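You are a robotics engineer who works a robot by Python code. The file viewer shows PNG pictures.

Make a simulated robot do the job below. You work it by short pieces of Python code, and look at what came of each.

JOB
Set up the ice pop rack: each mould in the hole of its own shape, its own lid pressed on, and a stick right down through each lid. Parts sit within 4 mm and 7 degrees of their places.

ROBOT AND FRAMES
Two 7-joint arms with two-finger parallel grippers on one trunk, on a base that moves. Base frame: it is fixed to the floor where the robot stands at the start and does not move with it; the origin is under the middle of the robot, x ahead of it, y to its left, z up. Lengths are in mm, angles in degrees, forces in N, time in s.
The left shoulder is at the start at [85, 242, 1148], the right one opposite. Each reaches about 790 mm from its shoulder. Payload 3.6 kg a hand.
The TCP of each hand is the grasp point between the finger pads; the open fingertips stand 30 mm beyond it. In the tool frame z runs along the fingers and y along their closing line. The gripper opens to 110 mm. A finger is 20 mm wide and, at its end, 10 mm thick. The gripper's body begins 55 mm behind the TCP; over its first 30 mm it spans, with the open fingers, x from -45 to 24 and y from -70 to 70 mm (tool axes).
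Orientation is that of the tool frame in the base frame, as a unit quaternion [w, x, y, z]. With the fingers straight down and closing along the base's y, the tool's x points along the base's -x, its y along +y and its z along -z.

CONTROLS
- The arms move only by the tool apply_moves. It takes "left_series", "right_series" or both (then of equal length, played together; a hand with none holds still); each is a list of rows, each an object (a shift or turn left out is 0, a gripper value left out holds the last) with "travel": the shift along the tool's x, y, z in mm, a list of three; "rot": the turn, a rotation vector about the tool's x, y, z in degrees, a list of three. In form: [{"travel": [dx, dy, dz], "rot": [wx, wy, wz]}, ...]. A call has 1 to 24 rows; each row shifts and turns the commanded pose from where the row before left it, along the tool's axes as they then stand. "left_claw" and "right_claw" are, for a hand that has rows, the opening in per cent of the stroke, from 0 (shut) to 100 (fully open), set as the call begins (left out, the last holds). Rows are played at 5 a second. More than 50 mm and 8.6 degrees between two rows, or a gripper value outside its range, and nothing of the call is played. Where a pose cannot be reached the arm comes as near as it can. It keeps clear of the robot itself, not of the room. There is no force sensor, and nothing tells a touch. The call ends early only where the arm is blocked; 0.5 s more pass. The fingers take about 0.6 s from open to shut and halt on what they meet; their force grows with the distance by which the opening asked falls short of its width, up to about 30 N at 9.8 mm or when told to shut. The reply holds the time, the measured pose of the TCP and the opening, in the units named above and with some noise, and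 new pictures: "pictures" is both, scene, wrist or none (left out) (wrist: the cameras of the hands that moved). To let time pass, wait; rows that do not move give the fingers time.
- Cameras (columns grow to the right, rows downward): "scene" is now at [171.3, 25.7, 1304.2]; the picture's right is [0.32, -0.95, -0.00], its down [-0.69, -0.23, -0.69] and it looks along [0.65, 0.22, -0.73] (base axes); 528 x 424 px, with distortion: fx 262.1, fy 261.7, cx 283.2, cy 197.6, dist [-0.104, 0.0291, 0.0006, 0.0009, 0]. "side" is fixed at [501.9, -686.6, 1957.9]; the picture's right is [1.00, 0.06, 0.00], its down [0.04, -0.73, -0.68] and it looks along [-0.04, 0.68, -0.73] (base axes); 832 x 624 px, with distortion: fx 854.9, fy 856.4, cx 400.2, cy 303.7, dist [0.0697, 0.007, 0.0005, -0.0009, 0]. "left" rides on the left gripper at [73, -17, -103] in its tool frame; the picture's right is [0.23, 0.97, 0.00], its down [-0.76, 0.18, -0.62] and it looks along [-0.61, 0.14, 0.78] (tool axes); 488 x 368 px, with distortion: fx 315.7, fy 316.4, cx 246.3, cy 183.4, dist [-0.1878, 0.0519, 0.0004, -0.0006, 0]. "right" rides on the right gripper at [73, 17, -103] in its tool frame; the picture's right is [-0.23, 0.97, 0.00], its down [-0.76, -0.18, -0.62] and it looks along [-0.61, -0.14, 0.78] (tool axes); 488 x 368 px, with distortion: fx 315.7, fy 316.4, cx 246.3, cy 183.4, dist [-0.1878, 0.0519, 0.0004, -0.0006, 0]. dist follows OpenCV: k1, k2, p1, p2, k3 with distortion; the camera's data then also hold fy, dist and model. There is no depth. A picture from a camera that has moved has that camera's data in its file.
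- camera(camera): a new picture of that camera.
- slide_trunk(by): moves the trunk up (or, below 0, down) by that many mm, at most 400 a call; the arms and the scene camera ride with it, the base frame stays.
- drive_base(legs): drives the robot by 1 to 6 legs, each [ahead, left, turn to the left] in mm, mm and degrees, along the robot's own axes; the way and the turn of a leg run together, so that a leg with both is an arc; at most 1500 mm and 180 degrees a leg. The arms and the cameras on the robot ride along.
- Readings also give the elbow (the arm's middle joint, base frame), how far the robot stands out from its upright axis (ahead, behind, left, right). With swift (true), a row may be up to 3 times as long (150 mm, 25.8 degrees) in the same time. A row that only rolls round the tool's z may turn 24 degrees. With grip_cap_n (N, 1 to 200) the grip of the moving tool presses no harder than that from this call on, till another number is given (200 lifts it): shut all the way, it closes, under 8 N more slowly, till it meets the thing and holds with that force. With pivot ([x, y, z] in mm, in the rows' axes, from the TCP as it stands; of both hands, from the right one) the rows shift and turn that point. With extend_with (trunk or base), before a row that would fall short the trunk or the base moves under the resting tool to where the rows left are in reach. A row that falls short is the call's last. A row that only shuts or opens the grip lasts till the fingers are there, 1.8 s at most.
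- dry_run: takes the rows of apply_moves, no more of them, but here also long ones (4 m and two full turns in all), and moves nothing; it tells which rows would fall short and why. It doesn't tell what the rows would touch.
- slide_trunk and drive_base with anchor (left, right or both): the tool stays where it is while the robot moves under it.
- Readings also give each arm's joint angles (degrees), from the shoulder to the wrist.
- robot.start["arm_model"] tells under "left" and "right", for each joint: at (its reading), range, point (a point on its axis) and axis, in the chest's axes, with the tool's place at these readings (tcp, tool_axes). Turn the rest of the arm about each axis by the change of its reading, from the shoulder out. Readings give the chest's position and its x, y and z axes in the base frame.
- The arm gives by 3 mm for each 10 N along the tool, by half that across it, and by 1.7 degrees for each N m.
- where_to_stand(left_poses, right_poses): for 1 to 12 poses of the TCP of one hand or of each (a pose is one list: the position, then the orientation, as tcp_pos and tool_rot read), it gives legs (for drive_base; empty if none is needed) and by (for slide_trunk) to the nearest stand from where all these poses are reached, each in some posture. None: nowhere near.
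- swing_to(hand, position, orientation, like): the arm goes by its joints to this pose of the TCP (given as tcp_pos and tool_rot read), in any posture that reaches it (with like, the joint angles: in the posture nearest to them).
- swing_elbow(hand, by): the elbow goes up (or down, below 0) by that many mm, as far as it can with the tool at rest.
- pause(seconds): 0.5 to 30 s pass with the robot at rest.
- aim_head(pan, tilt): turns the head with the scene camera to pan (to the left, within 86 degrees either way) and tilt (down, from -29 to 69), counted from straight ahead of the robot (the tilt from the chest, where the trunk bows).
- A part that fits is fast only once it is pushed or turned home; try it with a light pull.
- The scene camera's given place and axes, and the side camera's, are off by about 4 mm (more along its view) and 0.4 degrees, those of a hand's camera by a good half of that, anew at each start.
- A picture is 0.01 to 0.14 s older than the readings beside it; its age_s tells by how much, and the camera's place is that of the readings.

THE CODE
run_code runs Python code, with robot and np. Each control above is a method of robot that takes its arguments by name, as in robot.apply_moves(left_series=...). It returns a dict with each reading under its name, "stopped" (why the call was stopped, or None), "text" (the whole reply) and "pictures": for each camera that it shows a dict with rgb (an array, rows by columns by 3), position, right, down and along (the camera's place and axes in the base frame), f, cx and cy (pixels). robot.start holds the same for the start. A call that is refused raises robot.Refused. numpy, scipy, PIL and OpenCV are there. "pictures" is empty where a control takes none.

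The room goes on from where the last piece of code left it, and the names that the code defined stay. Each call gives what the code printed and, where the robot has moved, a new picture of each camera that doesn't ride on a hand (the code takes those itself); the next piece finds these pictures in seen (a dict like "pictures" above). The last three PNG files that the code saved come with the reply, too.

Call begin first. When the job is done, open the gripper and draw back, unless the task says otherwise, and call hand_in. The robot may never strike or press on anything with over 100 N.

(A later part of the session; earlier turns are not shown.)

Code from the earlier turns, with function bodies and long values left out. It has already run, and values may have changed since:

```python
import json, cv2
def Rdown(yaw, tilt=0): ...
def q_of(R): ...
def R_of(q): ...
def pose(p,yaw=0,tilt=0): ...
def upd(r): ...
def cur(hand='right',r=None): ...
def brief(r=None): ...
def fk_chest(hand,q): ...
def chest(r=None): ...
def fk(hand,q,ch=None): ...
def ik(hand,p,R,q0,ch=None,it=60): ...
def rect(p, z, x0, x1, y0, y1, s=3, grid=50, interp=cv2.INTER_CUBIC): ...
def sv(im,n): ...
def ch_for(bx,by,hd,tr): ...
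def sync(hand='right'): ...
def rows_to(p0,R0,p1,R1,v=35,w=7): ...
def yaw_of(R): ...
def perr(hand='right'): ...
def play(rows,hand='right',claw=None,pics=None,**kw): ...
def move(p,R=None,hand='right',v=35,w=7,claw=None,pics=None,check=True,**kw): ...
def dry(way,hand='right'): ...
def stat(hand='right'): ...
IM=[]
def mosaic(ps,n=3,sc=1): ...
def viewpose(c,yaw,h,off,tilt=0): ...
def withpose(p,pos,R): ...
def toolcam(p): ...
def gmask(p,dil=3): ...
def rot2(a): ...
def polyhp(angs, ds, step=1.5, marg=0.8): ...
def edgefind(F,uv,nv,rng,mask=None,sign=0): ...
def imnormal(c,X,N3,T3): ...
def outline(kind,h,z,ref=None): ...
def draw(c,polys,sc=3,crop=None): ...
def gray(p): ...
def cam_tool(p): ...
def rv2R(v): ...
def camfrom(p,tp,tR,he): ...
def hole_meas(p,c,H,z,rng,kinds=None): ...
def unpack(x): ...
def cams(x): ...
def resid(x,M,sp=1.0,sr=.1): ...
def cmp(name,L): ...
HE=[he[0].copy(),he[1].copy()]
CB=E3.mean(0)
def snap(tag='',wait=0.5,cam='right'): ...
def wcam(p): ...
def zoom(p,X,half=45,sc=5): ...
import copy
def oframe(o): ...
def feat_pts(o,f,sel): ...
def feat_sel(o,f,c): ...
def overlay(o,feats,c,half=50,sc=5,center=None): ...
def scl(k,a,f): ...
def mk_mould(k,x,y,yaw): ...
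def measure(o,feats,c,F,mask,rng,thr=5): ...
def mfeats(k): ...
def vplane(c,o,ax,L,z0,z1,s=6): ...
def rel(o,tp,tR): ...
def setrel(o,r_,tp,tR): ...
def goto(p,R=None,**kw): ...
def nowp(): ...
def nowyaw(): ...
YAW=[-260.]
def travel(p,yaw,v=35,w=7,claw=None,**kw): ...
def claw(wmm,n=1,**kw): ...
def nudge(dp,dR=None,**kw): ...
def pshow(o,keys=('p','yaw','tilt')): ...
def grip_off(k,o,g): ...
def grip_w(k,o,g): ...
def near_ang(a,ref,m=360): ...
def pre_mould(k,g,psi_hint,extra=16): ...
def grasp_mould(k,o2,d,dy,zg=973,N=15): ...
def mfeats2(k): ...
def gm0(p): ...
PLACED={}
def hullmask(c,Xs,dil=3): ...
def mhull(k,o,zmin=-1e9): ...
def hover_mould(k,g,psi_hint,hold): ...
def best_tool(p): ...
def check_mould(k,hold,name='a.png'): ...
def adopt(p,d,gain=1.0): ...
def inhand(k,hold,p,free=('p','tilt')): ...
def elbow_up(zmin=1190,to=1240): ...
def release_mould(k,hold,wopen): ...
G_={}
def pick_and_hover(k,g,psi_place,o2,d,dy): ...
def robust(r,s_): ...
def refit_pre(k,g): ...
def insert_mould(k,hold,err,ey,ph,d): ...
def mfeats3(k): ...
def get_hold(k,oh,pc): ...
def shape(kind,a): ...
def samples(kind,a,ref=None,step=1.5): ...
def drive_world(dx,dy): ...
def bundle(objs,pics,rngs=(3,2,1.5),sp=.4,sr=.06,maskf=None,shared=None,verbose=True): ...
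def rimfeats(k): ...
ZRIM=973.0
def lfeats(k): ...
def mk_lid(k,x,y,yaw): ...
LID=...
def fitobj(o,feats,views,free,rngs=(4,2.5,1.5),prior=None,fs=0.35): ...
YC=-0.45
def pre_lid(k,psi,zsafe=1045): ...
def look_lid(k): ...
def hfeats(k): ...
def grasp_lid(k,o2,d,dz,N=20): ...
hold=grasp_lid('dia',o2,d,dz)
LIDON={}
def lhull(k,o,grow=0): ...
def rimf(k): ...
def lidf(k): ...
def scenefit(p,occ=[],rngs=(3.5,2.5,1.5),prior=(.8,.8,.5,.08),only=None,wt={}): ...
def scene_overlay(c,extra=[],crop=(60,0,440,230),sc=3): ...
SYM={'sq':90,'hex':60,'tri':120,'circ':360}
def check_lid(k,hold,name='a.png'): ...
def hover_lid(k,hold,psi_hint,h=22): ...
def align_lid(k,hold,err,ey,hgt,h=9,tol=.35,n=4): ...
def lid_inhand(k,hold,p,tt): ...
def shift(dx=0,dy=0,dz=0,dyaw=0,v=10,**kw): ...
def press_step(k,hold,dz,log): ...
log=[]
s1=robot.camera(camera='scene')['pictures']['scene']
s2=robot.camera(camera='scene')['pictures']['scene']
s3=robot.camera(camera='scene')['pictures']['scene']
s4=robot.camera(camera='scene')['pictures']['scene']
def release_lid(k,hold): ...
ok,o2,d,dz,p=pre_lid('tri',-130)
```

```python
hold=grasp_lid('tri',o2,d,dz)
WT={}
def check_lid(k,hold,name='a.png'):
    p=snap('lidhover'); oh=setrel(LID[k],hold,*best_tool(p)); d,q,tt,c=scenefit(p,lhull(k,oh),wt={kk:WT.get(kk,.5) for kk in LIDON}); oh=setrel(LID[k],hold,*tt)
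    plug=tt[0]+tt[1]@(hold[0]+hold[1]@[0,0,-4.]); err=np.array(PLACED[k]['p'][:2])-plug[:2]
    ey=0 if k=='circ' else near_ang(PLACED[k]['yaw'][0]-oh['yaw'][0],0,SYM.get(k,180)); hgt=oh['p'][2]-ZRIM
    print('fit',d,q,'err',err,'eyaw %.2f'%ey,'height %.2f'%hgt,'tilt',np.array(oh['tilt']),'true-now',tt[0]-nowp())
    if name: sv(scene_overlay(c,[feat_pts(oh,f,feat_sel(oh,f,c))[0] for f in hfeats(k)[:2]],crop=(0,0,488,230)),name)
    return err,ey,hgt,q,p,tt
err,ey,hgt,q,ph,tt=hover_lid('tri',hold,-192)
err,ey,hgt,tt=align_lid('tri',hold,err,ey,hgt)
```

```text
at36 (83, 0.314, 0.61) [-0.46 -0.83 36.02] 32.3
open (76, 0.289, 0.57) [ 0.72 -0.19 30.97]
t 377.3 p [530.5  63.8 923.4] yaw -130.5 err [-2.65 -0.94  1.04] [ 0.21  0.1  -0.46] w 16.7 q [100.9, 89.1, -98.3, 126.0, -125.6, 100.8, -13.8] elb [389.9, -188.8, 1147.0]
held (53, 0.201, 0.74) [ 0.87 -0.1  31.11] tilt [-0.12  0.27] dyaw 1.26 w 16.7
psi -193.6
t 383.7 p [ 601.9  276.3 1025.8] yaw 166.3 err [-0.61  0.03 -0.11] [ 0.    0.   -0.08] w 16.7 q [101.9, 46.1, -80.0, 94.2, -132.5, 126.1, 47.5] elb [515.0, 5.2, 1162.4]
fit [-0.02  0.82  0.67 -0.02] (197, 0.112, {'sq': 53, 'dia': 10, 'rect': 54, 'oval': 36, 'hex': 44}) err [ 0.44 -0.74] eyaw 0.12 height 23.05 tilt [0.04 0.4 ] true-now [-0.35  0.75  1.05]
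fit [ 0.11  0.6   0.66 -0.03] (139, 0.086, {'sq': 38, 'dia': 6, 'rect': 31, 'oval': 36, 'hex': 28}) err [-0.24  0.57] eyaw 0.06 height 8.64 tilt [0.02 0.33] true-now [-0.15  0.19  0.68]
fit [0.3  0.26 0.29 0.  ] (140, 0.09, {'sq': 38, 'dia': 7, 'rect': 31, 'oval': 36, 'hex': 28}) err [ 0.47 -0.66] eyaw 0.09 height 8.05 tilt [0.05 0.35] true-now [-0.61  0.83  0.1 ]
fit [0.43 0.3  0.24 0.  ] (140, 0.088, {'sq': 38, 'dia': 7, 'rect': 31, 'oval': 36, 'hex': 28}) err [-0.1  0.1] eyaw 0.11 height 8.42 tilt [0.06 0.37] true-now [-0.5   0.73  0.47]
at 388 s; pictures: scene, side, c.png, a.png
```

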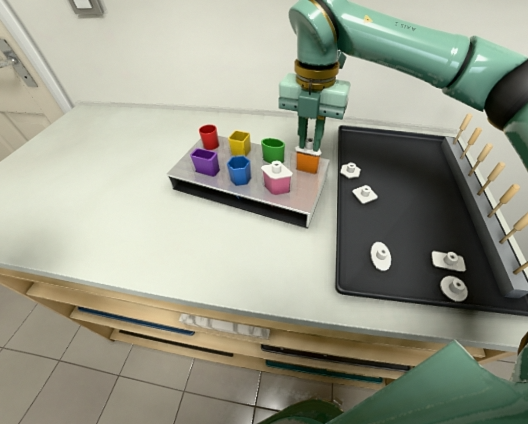

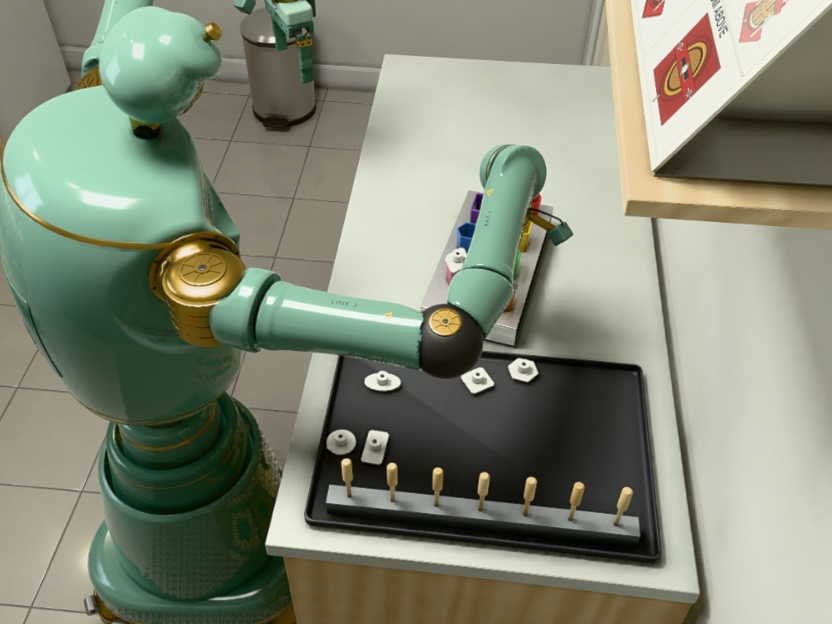

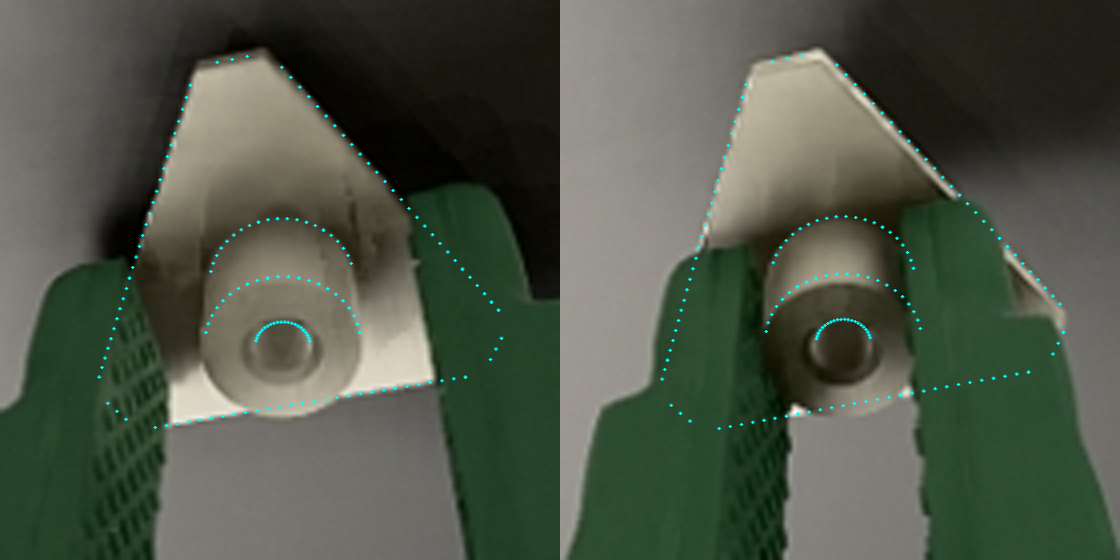

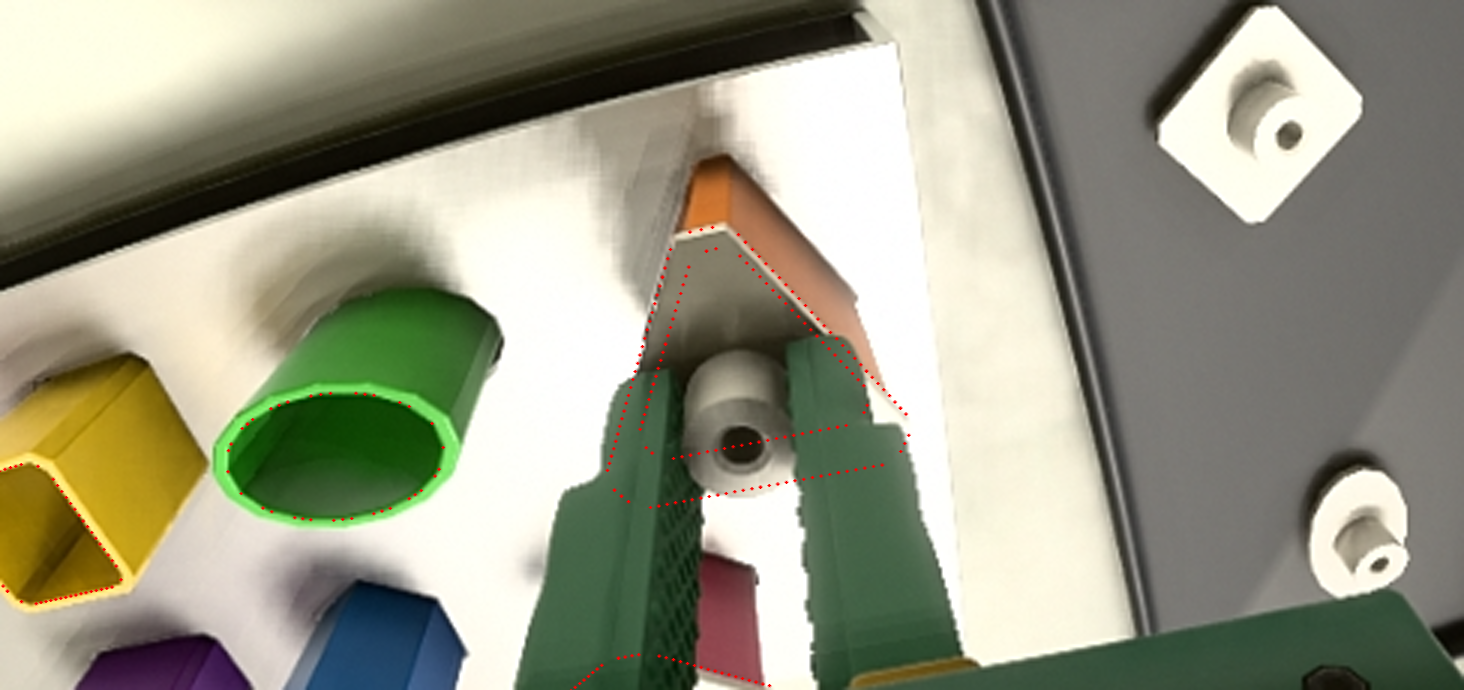

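```python
def hfeats2(k): return [('ring',k,'sf','z0','far',0),('ring',k,'sf','zu','near',0),('ring','circ','rk','hk','all',0),('ring','circ','rk','z0','near',0)]
for k in LID: LID[k]['zu']=[-2.]; LID[k]['rc']=[4.3]
pa=[q_ for q_ in IM if q_['tag']=='lidopen'][-1]; pc=[q_ for q_ in IM if q_['tag']=='lidheld'][-1]; ph=IM[-1]
def tview(p,dil=0):
    # the picture in a frame fixed to the hand (hand at the origin, pointing down)
    return camfrom(p,np.zeros(3),Rdown(0),HE),gmask(p,dil)
T0=(np.zeros(3),Rdown(0))
o0=setrel(LID['tri'],(np.array([.4,YC,31.]),hold[1]),*T0); o0['tilt']=[0,0]; o0['yaw'][0]-=1.2
ims=[]
for q_ in (pc,ph):
    o=fitobj(o0,hfeats2('tri'),[tview(q_)],['p','yaw','rk','zu'],rngs=(2,1.5,1.2),prior={('p',2):.3,'p':1,'rk':.3,'zu':.5,'yaw':1}); pshow(o,('p','yaw','rk','zu')); ims.append(overlay(o,hfeats2('tri'),tview(q_)[0],60,6))
sv(np.hstack(ims),'a.png'); print(setrel(LID['tri'],hold,*T0)['yaw'])
```

```text
(73, 0.231, 0.77) p [ -0.23  -0.53 -30.8 ] yaw [178.27] rk [9.08] zu [-2.48]
(68, 0.245, 0.74) p [  0.05  -0.98 -31.06] yaw [179.] rk [8.97] zu [-1.45]
[np.float64(179.13027540516708)]
at 388 s; pictures: a.png
```

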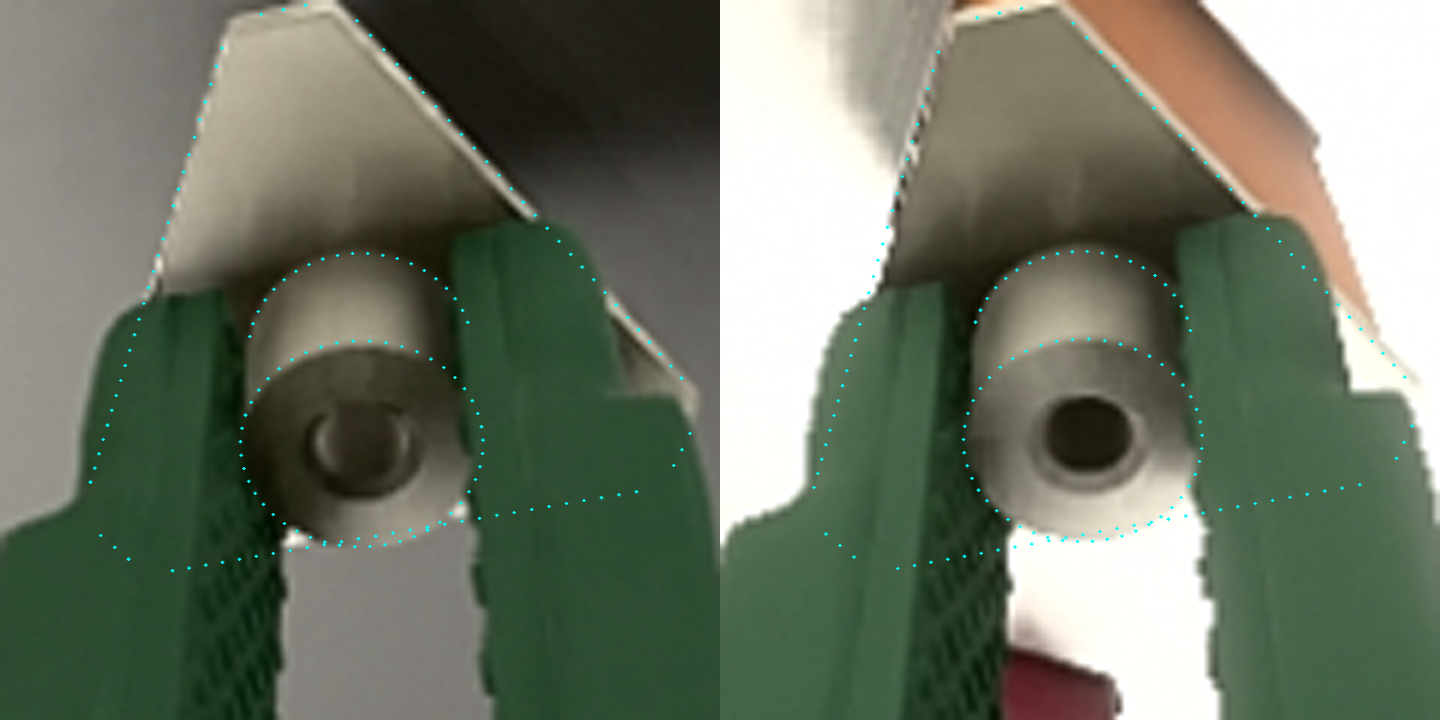

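```python
for k in LID: LID[k]['rk']=[9.0]; LID[k]['zu']=[-2.2]
def lid_hold(k,ra,pc):
    o0=setrel(LID[k],(np.array([ra[0][0],YC,ra[0][2]]),ra[1]),*T0); o0['tilt']=[0,0]
    o=fitobj(o0,hfeats2(k),[tview(pc)],['p']+([] if k=='circ' else ['yaw']),rngs=(2.5,1.5,1.2),prior={('p',2):.2,('p',1):.12,('p',0):1,'yaw':.6})
    print('held',o['q'],rel(o,*T0)[0],'dyaw %.2f'%(o['yaw'][0]-o0['yaw'][0]),'w',pc['w']); return rel(o,*T0),o
hold,o=lid_hold('tri',rel(o0,*T0),pc)
def press_lid(k,hold,tt):
    CB[:3]+=tt[0]-nowp(); log=[]; h0=tt[0][2]-hold[0][2]-ZRIM
    h_,ch_,sl0=press_step(k,hold,h0-4,log)
    h_,ch_,sl=press_step(k,hold,4,log)
    if h_>3.2: sv(mosaic([p['rgb'][30:200,170:330] for p in log],2,3),'a.png'); raise RuntimeError('lid high')
    h_,ch_,sl=press_step(k,hold,6.5,log)
    s1=robot.camera(camera='scene')['pictures']['scene']
    shift(0,0,8,v=4,check=False); press_step(k,hold,-10,log); s2=robot.camera(camera='scene')['pictures']['scene']
    press_step(k,hold,12,log)
    X=np.array(PLACED[k]['p']); sv(np.hstack([zoom(s_,X,28,7) for s_ in (s1,s2)]+[cv2.resize(log[j]['rgb'][30:200,170:330],(369,392)) for j in(2,3)]),'c.png')
err,ey,hgt,q,ph,tt=check_lid('tri',hold)
err,ey,hgt,tt=align_lid('tri',hold,err,ey,hgt)
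press_lid('tri',hold,tt)
```

```text
held (73, 0.292, 0.68) [ 0.26 -0.5  30.88] dyaw 0.28 w 16.7
fit [0.42 0.25 0.27 0.01] (140, 0.082, {'sq': 38, 'dia': 7, 'rect': 31, 'oval': 36, 'hex': 28}) err [ 0.39 -0.47] eyaw 1.02 height 8.68 tilt [0.   0.09] true-now [-0.51  0.77  0.5 ]
fit [ 0.73  0.72  0.02 -0.06] (143, 0.096, {'sq': 37, 'dia': 6, 'rect': 34, 'oval': 36, 'hex': 30}) err [-0.5   0.62] eyaw 0.12 height 9.32 tilt [-0.04  0.15] true-now [0.03 0.17 0.82]
fit [ 0.14  0.59  0.28 -0.02] (143, 0.108, {'sq': 37, 'dia': 6, 'rect': 34, 'oval': 36, 'hex': 30}) err [ 0.3 -0.9] eyaw 0.16 height 8.36 tilt [0.04 0.27] true-now [-0.2   1.02 -0.14]
fit [ 0.93  0.09  0.27 -0.04] (143, 0.094, {'sq': 37, 'dia': 6, 'rect': 34, 'oval': 36, 'hex': 30}) err [-0.36  0.06] eyaw 0.16 height 8.98 tilt [-0.02  0.18] true-now [0.12 1.   0.48]
fit [ 0.91  0.12  0.25 -0.03] (143, 0.096, {'sq': 37, 'dia': 6, 'rect': 34, 'oval': 36, 'hex': 30}) err [-0.3  -0.02] eyaw 0.15 height 8.96 tilt [-0.02  0.18] true-now [0.42 1.02 0.46]
cmd h 4.0 h 3.89 read h 4.31 slip -0.57 xy [-0.64 -0.44] tilt [0.05 0.18] (121, 0.092) w 16.7
cmd h 0.0 h 2.12 read h 2.10 slip -0.49 xy [-0.45 -0.06] tilt [0.05 0.03] (117, 0.081) w 16.4
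cmd h -6.5 h 2.09 read h 2.12 slip -0.54 xy [-0.5   0.19] tilt [ 0.07 -0.08] (117, 0.079) w 16.4
cmd h 11.5 h 11.17 read h 10.94 slip -0.53 xy [ 0.06 -0.01] tilt [-0.04  0.17] (149, 0.096) w 16.4
cmd h -0.5 h 2.19 read h 2.42 slip -0.58 xy [-0.66  0.2 ] tilt [0.2  0.08] (118, 0.093) w 16.4
at 400 s; pictures: scene, side, a.png, c.png
```

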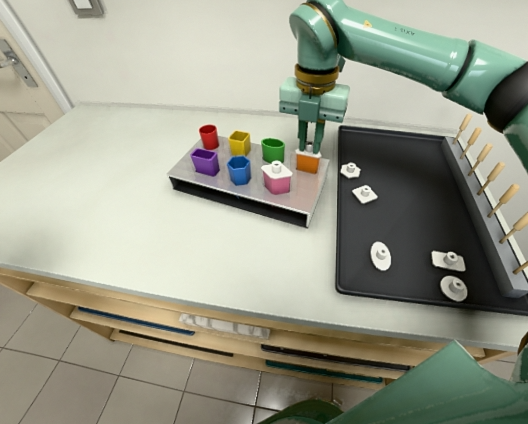

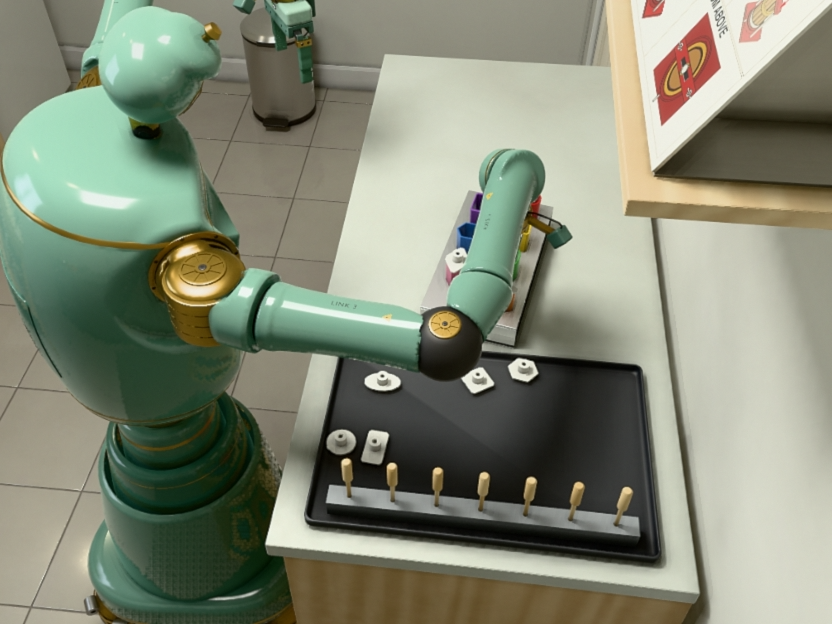

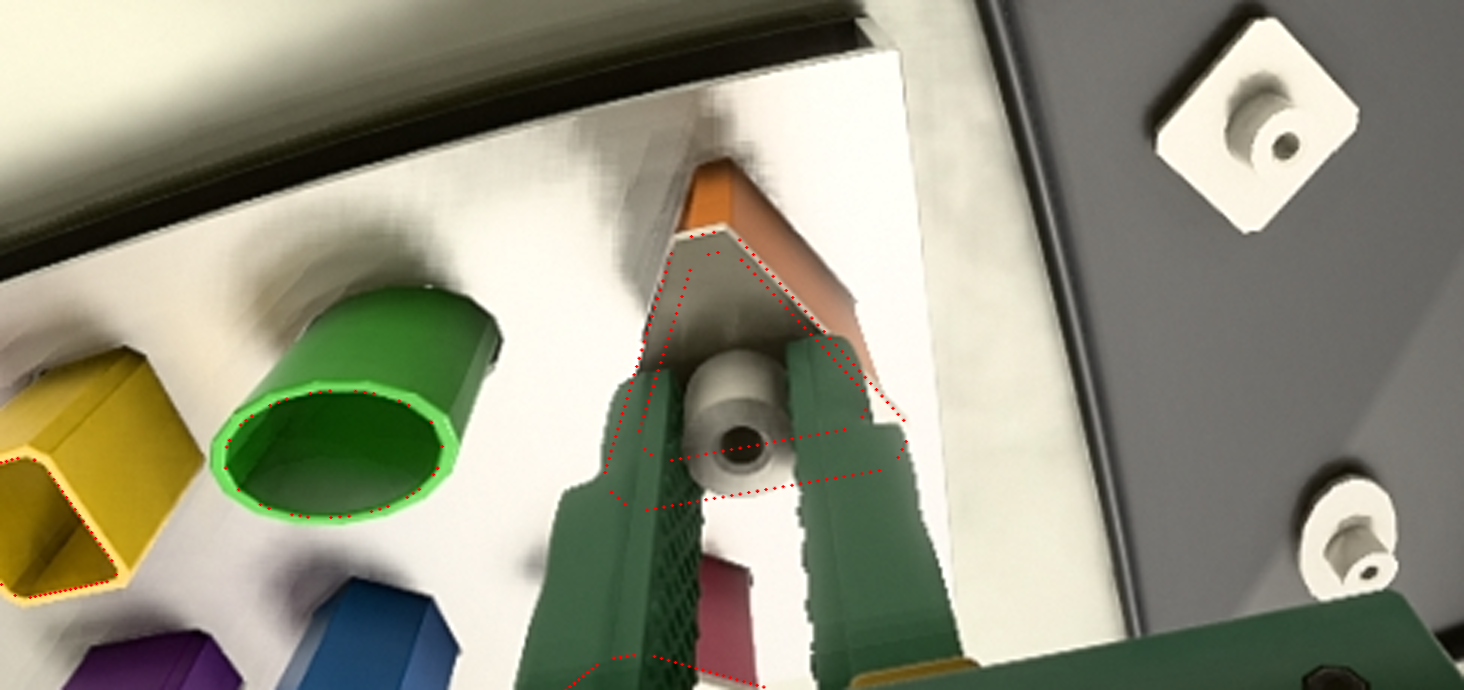

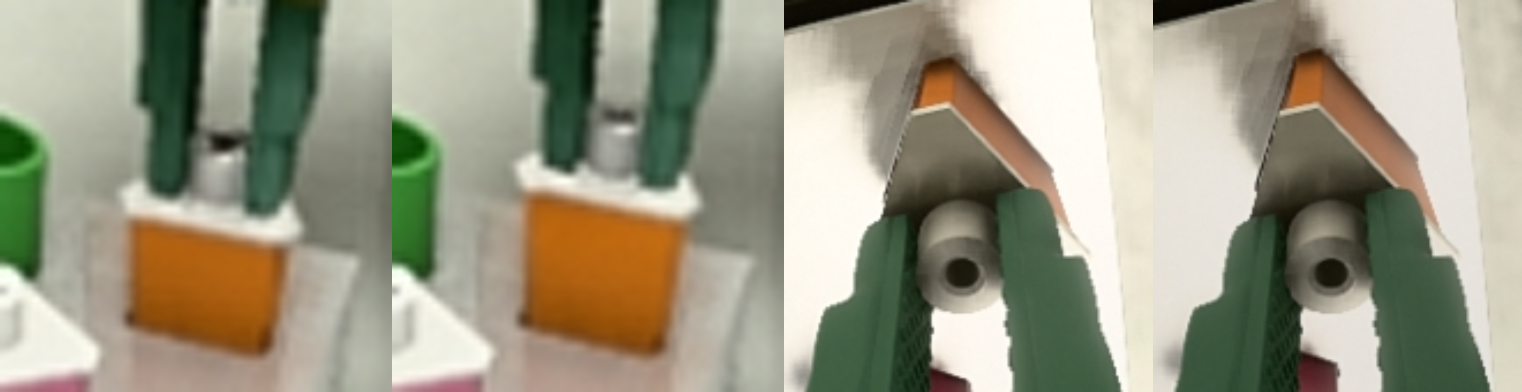

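```python
def grasp_lid(k,o2,d,dz,N=20):
    shift(d[0],d[1],0); shift(0,0,-(dz-36),v=10)
    LID[k]=o2; p=snap('lid36'); tp,tR=best_tool(p)
    ft=[('ring',k,'sf','z0','far',-1),('ring',k,'sf','zf','near',-1),('ring','circ','rk','hk','all',0),('ring','circ','rk','z0','near',1)]
    o3=fitobj(o2,ft,[(wcam(p),gmask(p,1))],['p']+([] if k=='circ' else ['yaw']),rngs=(4,3,2),prior={('p',2):.3,'yaw':.5}); r_=rel(o3,tp,tR)[0]; print('at36',o3['q'],r_,p['w'])
    assert np.linalg.norm(r_[:2])<3 and o3['q'][0]>50 and p['w']<35
    e=tR@[r_[0],r_[1]-YC,0]; shift(e[0],e[1],-(r_[2]-30.9),v=4)
    pa=snap('lidopen'); o4=fitobj(o3,ft,[(wcam(pa),gmask(pa,1))],['p']+([] if k=='circ' else ['yaw']),rngs=(3,2),prior={('p',2):.3,'yaw':.4}); ra=rel(o4,*best_tool(pa)); print('open',o4['q'],ra[0])
    claw(0,grip_cap_n=N); upd(robot.pause(seconds=.5)); stat()
    shift(0,0,10,v=6); shift(0,0,25,v=15); pc=snap('lidheld')
    hold,oh=lid_hold(k,ra,pc); G_['hold']=hold
    sv(np.hstack([overlay(o4,ft,wcam(pa),70,4),overlay(oh,hfeats2(k),tview(pc)[0],70,4)]),'c.png')
    assert 15<pc['w']<19 and oh['q'][0]>35
    return hold
def align_lid(k,hold,err,ey,hgt,h=9,tol=.5,n=4):
    for i in range(n):
        g=1 if i==0 else .7
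        shift(err[0]*g,err[1]*g,h-hgt if i==0 or abs(h-hgt)>1.5 else 0,ey if abs(ey)>.25 else 0,v=6); err,ey,hgt,q,ph,tt=check_lid(k,hold)
        assert np.linalg.norm(err)<3
        if np.linalg.norm(err)<tol and abs(ey)<.5: break
    return err,ey,hgt,tt
def release_lid(k,hold):
    shift(0,0,2,v=3,check=False); claw(30,2); shift(0,0,28,v=12)
    o=copy.deepcopy(LID[k]); o['p']=[*PLACED[k]['p'][:2],ZRIM+2.1]; o['yaw']=list(PLACED[k]['yaw']); o['tilt']=[0,0]; o['zf']=[-2.2]
    p=snap('lidon'); d,q,tt,c=scenefit(p,lhull(k,o),only=[kk for kk in PLACED if kk!=k],wt={kk:.5 for kk in LIDON})
    ft=[('ring',k,'sf','zf','near',0),('ring','circ','rk','hk','all',0),('ring','circ','rk','z0','near',1)]
    o2=fitobj(o,ft,[(c,gmask(p,1))],['p'],rngs=(3,2),prior={('p',2):.2,'p':1.}); print('lid on',k,o2['q'],np.array(o2['p'])-o['p'],q)
    LIDON[k]=o2; sv(overlay(o2,ft,c,70,3),'b.png'); shift(0,0,20); CB[:3]=[.3,.6,.2]
release_lid('tri',hold)
print(dry([([644.5,175.6,1050],-250),([644.5,175.6,923],-250),([644.5,175.6,1050],-250),([556,409,1050],-250),([556,409,1000],-250)]))
ok,o2,d,dz,p=pre_lid('hex',-250)
assert ok
hold=grasp_lid('hex',o2,d,dz)
err,ey,hgt,q,ph,tt=hover_lid('hex',hold,-250)
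err,ey,hgt,tt=align_lid('hex',hold,err,ey,hgt)
```

```text
lid on tri (73, 0.27, 0.74) [-0.82  0.32  0.01] (221, 0.137, {'sq': 58, 'dia': 12, 'rect': 66, 'oval': 36, 'hex': 49})
every row is in reach
t 406.4 p [642.6 174.1 950.5] yaw 109.7 err [-1.59 -0.93 -1.3 ] [-0.19  0.13 -0.3 ] w 32.8 q [85.6, 59.9, -71.3, 95.0, -137.2, 119.2, 93.3] elb [490.0, -68.1, 1114.4]
(135, 0.291, 0.81) p [644.84 176.44 891.32] yaw [-14.99] tilt [0 0]
ok True rel [-0.42 -2.27 58.62] corr [1.57 1.01]
at36 (98, 0.231, 0.6) [ 0.09  0.25 38.22] 32.8
open (91, 0.521, 0.52) [ 0.05 -0.76 31.39]
t 411.6 p [642.8 176.  923. ] yaw 109.7 err [-2.33  0.28  1.14] [-0.07 -0.09 -0.3 ] w 16.7 q [81.5, 59.5, -70.6, 94.7, -137.3, 114.7, 95.6] elb [490.5, -67.7, 1098.4]
held (76, 0.541, 0.59) [ 0.42 -0.53 31.31] dyaw -0.21 w 16.7
psi -249.7
t 417.6 p [ 553.8  409.2 1027.5] yaw 110.1 err [-1.38  0.07  1.39] [ 0.25 -0.04 -0.2 ] w 16.7 q [99.3, 23.4, -75.6, 82.2, -140.0, 130.0, 111.0] elb [513.7, 129.4, 1152.1]
fit [-0.16 -1.29 -0.16 -0.07] (140, 0.1, {'sq': 68, 'dia': 1, 'circ': 46, 'oval': 14, 'hex': 11}) err [0.94 0.15] eyaw 0.19 height 22.19 tilt [ 0.3  -0.03] true-now [-0.96 -0.33  0.19]
fit [ 0.23 -0.36  0.48  0.02] (141, 0.105, {'sq': 68, 'dia': 11, 'circ': 47, 'oval': 15}) err [-0.71 -0.55] eyaw 0.19 height 8.86 tilt [ 0.34 -0.01] true-now [-0.24  0.19  0.05]
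fit [-0.58 -0.47 -0.08 -0.  ] (139, 0.123, {'sq': 68, 'dia': 10, 'circ': 46, 'oval': 15}) err [ 0.26 -0.01] eyaw 0.18 height 8.73 tilt [ 0.31 -0.03] true-now [-0.72  0.05 -0.08]
at 421 s; pictures: scene, side, b.png, c.png, a.png
```

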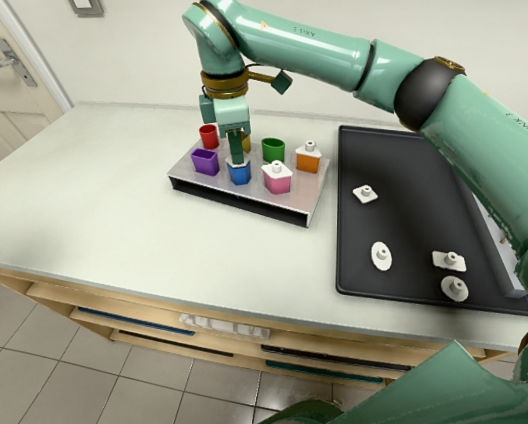

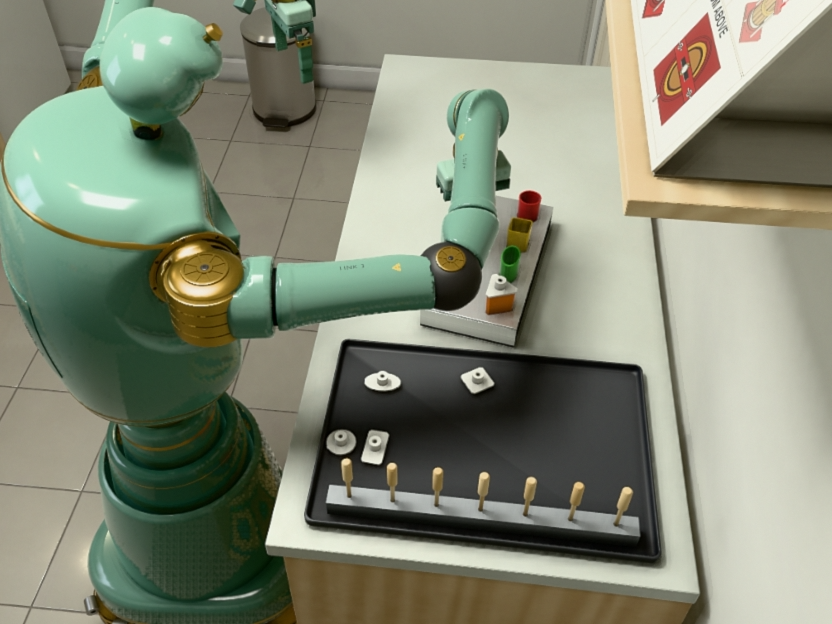

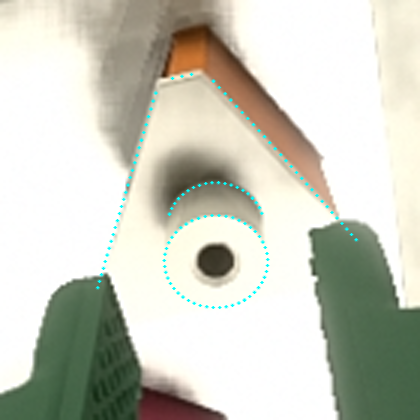

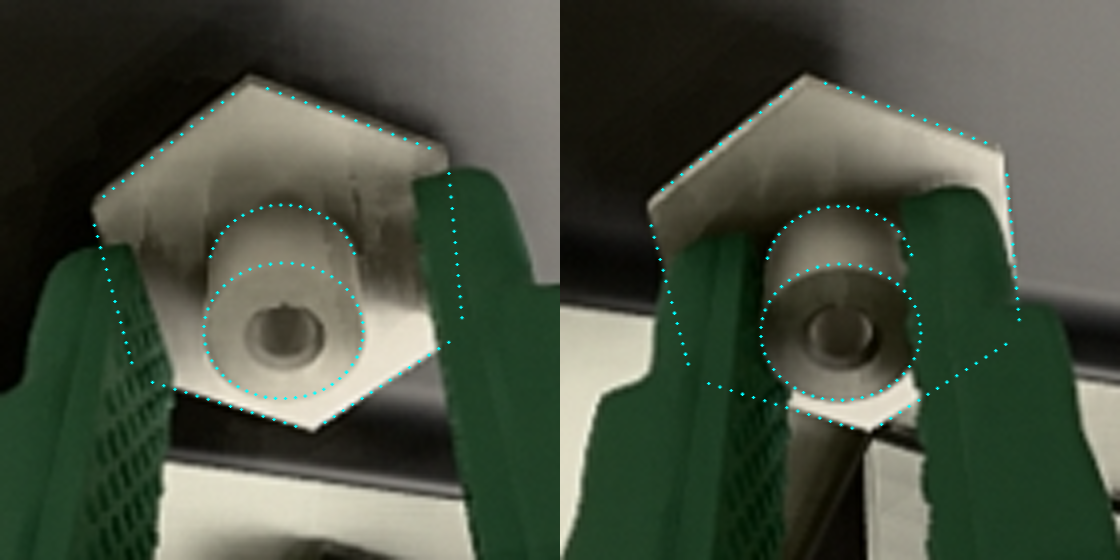

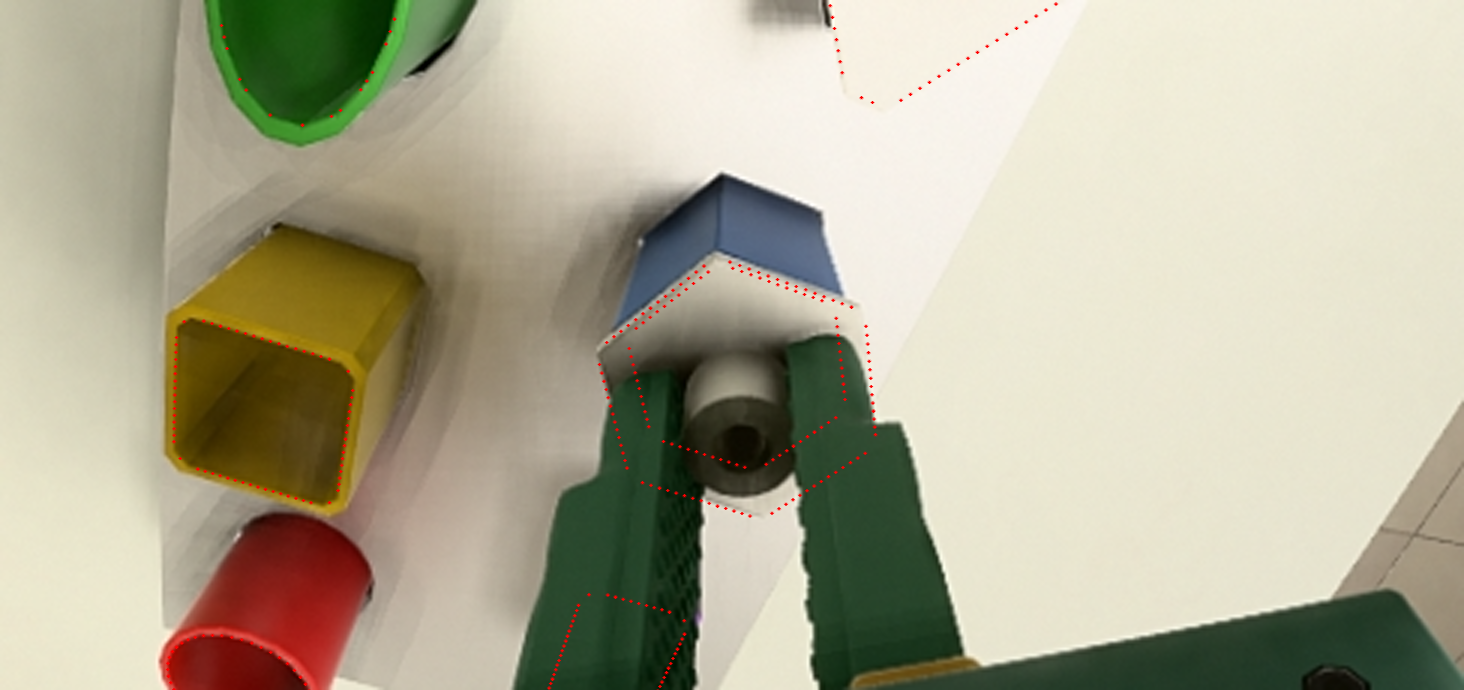

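```python
press_lid('hex',hold,tt)
```

```text
cmd h 4.0 h 4.13 read h 4.23 slip 0.64 xy [ 0.07 -0.25] tilt [ 0.34 -0.04] (133, 0.107) w 16.7
cmd h 0.0 h 2.23 read h 2.03 slip 0.63 xy [-0.36  0.31] tilt [ 0.18 -0.05] (134, 0.1) w 16.7
cmd h -6.5 h 2.06 read h 2.06 slip 0.68 xy [-0.4  0.2] tilt [ 0.51 -0.26] (134, 0.104) w 16.8
cmd h 11.5 h 12.45 read h 12.64 slip 0.64 xy [-0.19 -0.17] tilt [ 0.39 -0.03] (137, 0.091) w 16.8
cmd h -0.5 h 1.81 read h 1.95 slip 0.58 xy [-0.04  0.33] tilt [ 0.35 -0.16] (138, 0.117) w 16.8
at 429 s; pictures: scene, side, c.png
```

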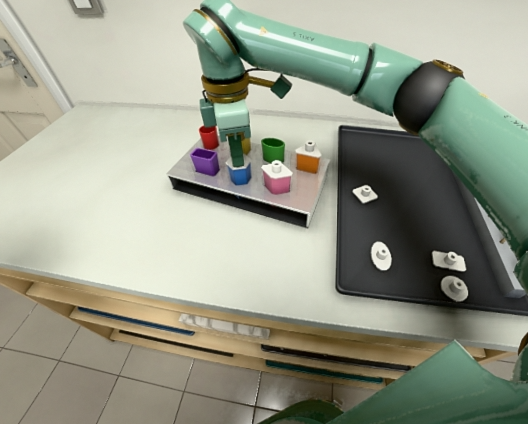

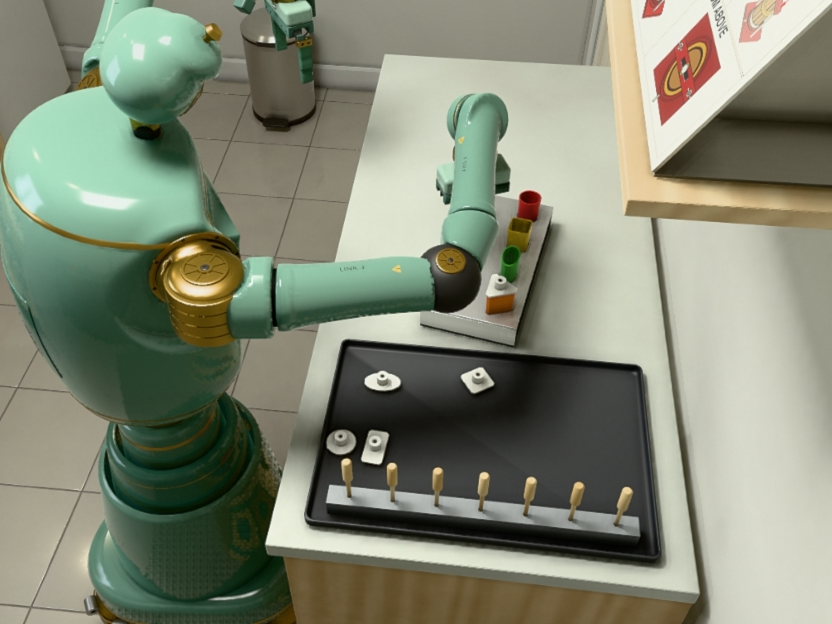

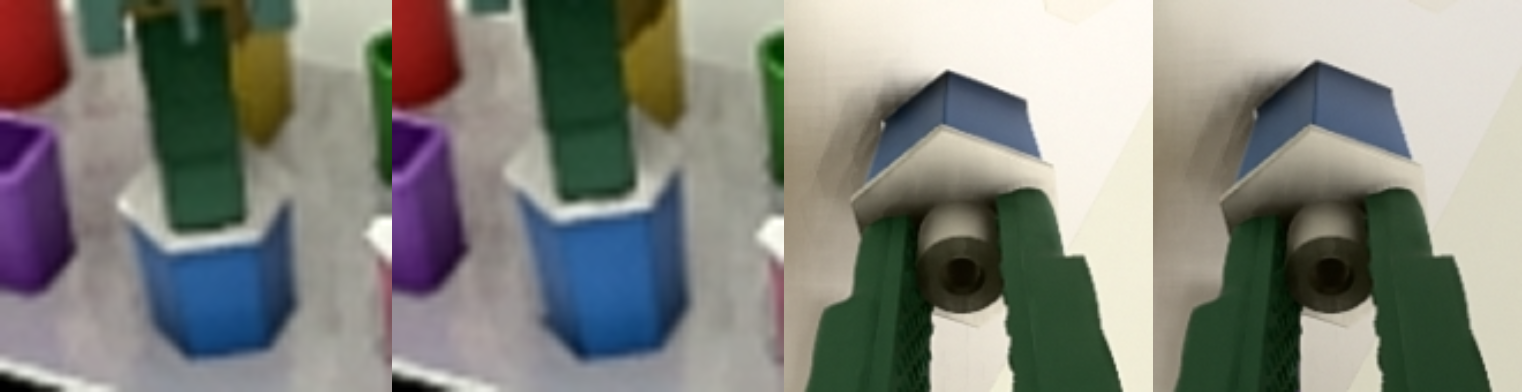

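```python
release_lid('hex',hold)
travel([580,200,1090],-150); elbow_up(1200,1240); stat()
drive_world(-20,185)
upd(robot.aim_head(pan=-42,tilt=48))
CB[:3]=[.5,.6,.2]
LID['sq']['zf']=[-.3]
print(dry([([572,151,1050],-150),([572,151,923],-150),([572,151,1050],-150),([642,427,1050],-195),([642,427,1000],-195)]))
```

```text
lid on hex (89, 0.297, 0.88) [-0.17  0.04  0.16] (134, 0.097, {'sq': 68, 'dia': 1, 'circ': 47, 'rect': 6, 'oval': 12})
t 436.0 p [ 578.2  198.1 1090.4] yaw -150.1 err [-1.5 -1.3  0.6] [ 0.24  0.42 -0.09] w 29.8 q [119.7, 59.2, -91.4, 104.2, -121.6, 127.9, 0.6] elb [486.4, -69.7, 1214.8]
time 438.4
right_tcp_pos [558.1, 383.3, 1090.8]
right_tool_rot [-0.002, 0.966, 0.257, -0.002]
right_grip_width 29.8
right_joint angles [119.8, 59.2, -91.4, 104.2, -121.7, 128.0, 0.8]
right_elbow [466.3, 117.5, 1213.0]
left_tcp_pos [210.0, 867.4, 1142.6]
left_elbow [-57.6, 960.4, 1272.2]
chest position [51.9, 450.7, 1154.7]
chest axes [[0.8539, 0.4888, -0.1787], [-0.4968, 0.8678, -0.0001], [0.155, 0.0888, 0.9839]]
robot x, y, heading [-1.0, 418.9, 29.7]
stands out [573.0, 304.0, 566.0, 561.0]
trunk travel left (down, up) [-267.0, 496.0]
every row is in reach
at 440 s; pictures: scene, side, b.png
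```

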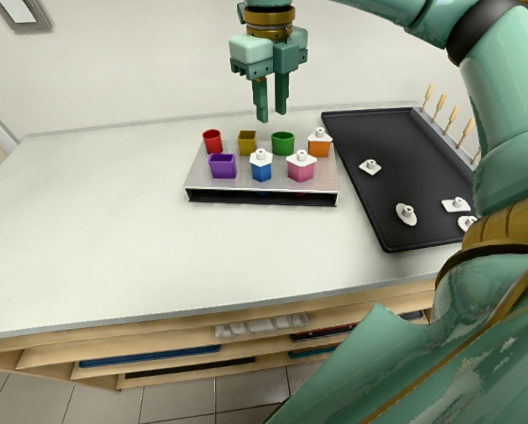

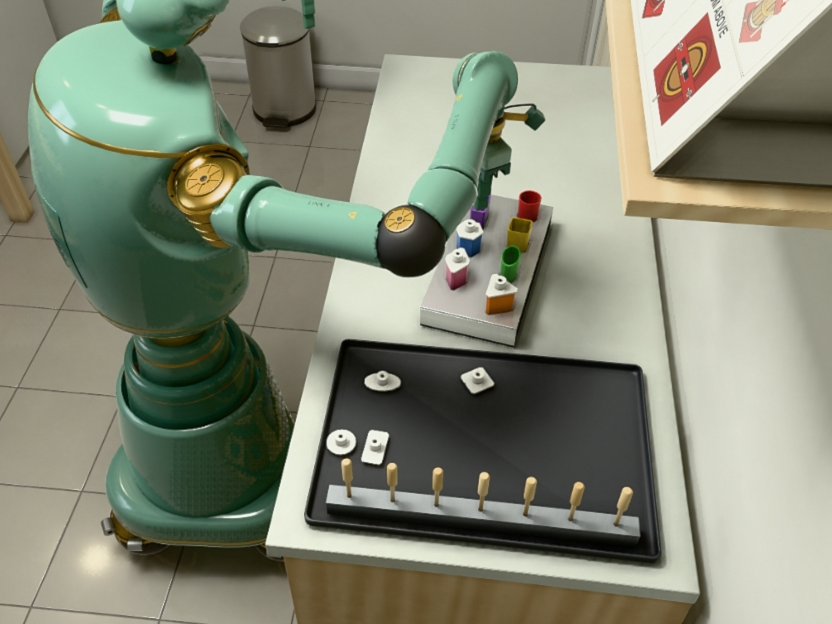

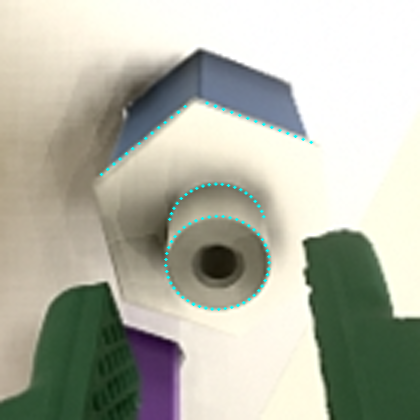

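```python
print(dry([([422,19,1060],-100),([422,19,923],-100)]))
travel([500,200,1070],-110)
ok,o2,d,dz,p=pre_lid('rect',-100,1060)
```

```text
every row is in reach
t 444.9 p [421.7  20.4 950.4] yaw -100.0 err [-0.07  2.17 -1.4 ] [0.01 0.16 0.02] w 31.6 q [110.7, 133.5, -96.0, 125.1, -134.7, 117.8, -98.1] elb [143.2, -59.4, 1116.3]
(137, 0.179, 0.74) p [421.41  18.07 892.03] yaw [81.49] tilt [0 0]
ok True rel [-2.99 -0.1  58.48] corr [-0.18 -3.01]
at 445 s; pictures: scene, side, a.png
```

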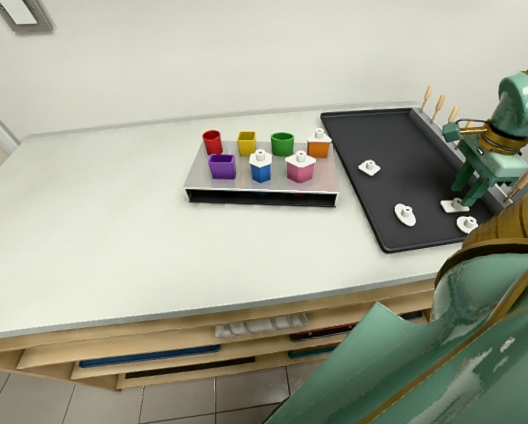

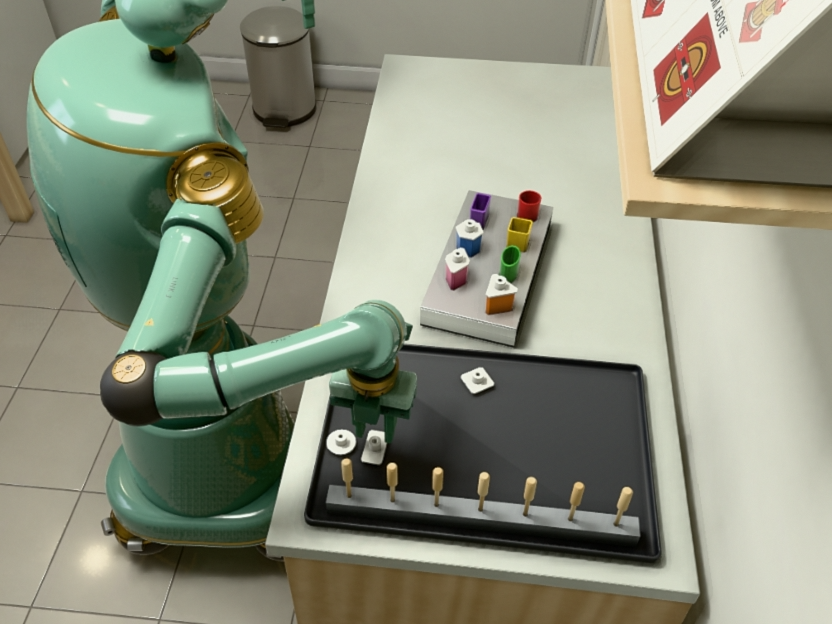

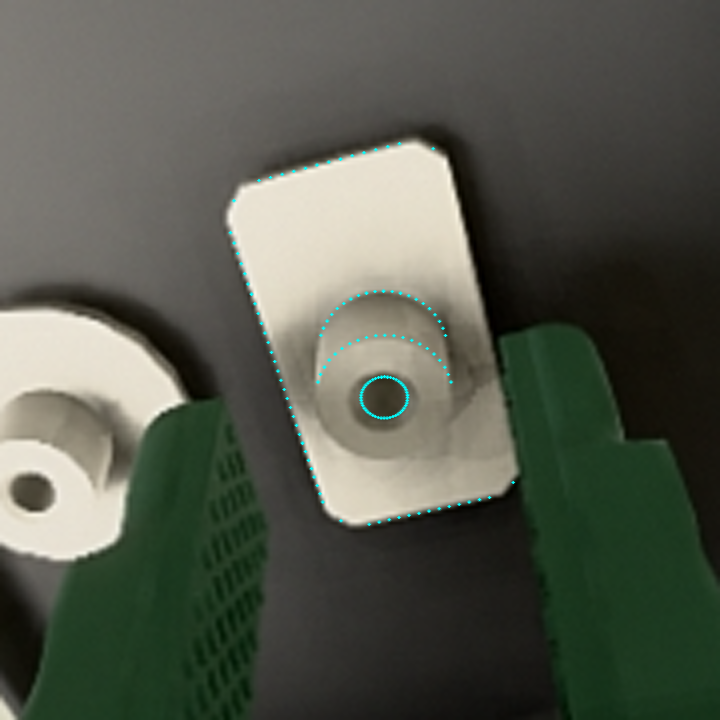

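```python
hold=grasp_lid('rect',o2,d,dz)
err,ey,hgt,q,ph,tt=hover_lid('rect',hold,-105)
err,ey,hgt,tt=align_lid('rect',hold,err,ey,hgt)
```

```text
at36 (100, 0.317, 0.74) [ 0.93 -0.67 35.65] 31.6
open (93, 0.188, 0.76) [-0.84 -1.01 32.3 ]
t 450.2 p [422.7  17.6 923.2] yaw -100.0 err [ 1.16  1.42 -1.37] [0.01 0.16 0.02] w 17.2 q [112.8, 134.3, -101.5, 124.5, -136.2, 114.0, -96.9] elb [141.7, -55.5, 1101.7]
held (57, 0.271, 0.74) [-1.28 -0.51 32.19] dyaw 0.41 w 17.2
psi -105.6
t 457.7 p [ 575.   487.1 1026.2] yaw -105.5 err [-0.58  2.53 -0.79] [0.18 0.14 0.06] w 17.2 q [103.7, 42.4, -82.9, 92.4, -129.6, 123.0, -36.9] elb [500.0, 211.1, 1167.4]
fit [ 0.85 -0.33  0.74  0.01] (116, 0.185, {'sq': 68, 'circ': 28, 'hex': 20}) err [ 0.13 -2.23] eyaw -0.01 height 21.65 tilt [0.17 0.13] true-now [-0.04  2.12 -0.35]
fit [ 0.31 -1.2   0.89 -0.01] (110, 0.192, {'sq': 68, 'circ': 26, 'hex': 16}) err [-0.62  0.12] eyaw -0.08 height 9.27 tilt [0.26 0.14] true-now [ 0.58  1.95 -0.08]
fit [ 0.49 -0.46  0.66  0.  ] (110, 0.18, {'sq': 68, 'circ': 25, 'hex': 17}) err [-0.03  0.72] eyaw -0.02 height 8.55 tilt [0.22 0.19] true-now [ 0.45  1.29 -0.8 ]
fit [ 0.39 -0.9   1.08 -0.01] (110, 0.186, {'sq': 68, 'circ': 26, 'hex': 16}) err [ 0.03 -0.08] eyaw -0.06 height 8.16 tilt [0.14 0.21] true-now [ 0.43  1.64 -1.19]
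at 461 s; pictures: scene, side, c.png, a.png
```

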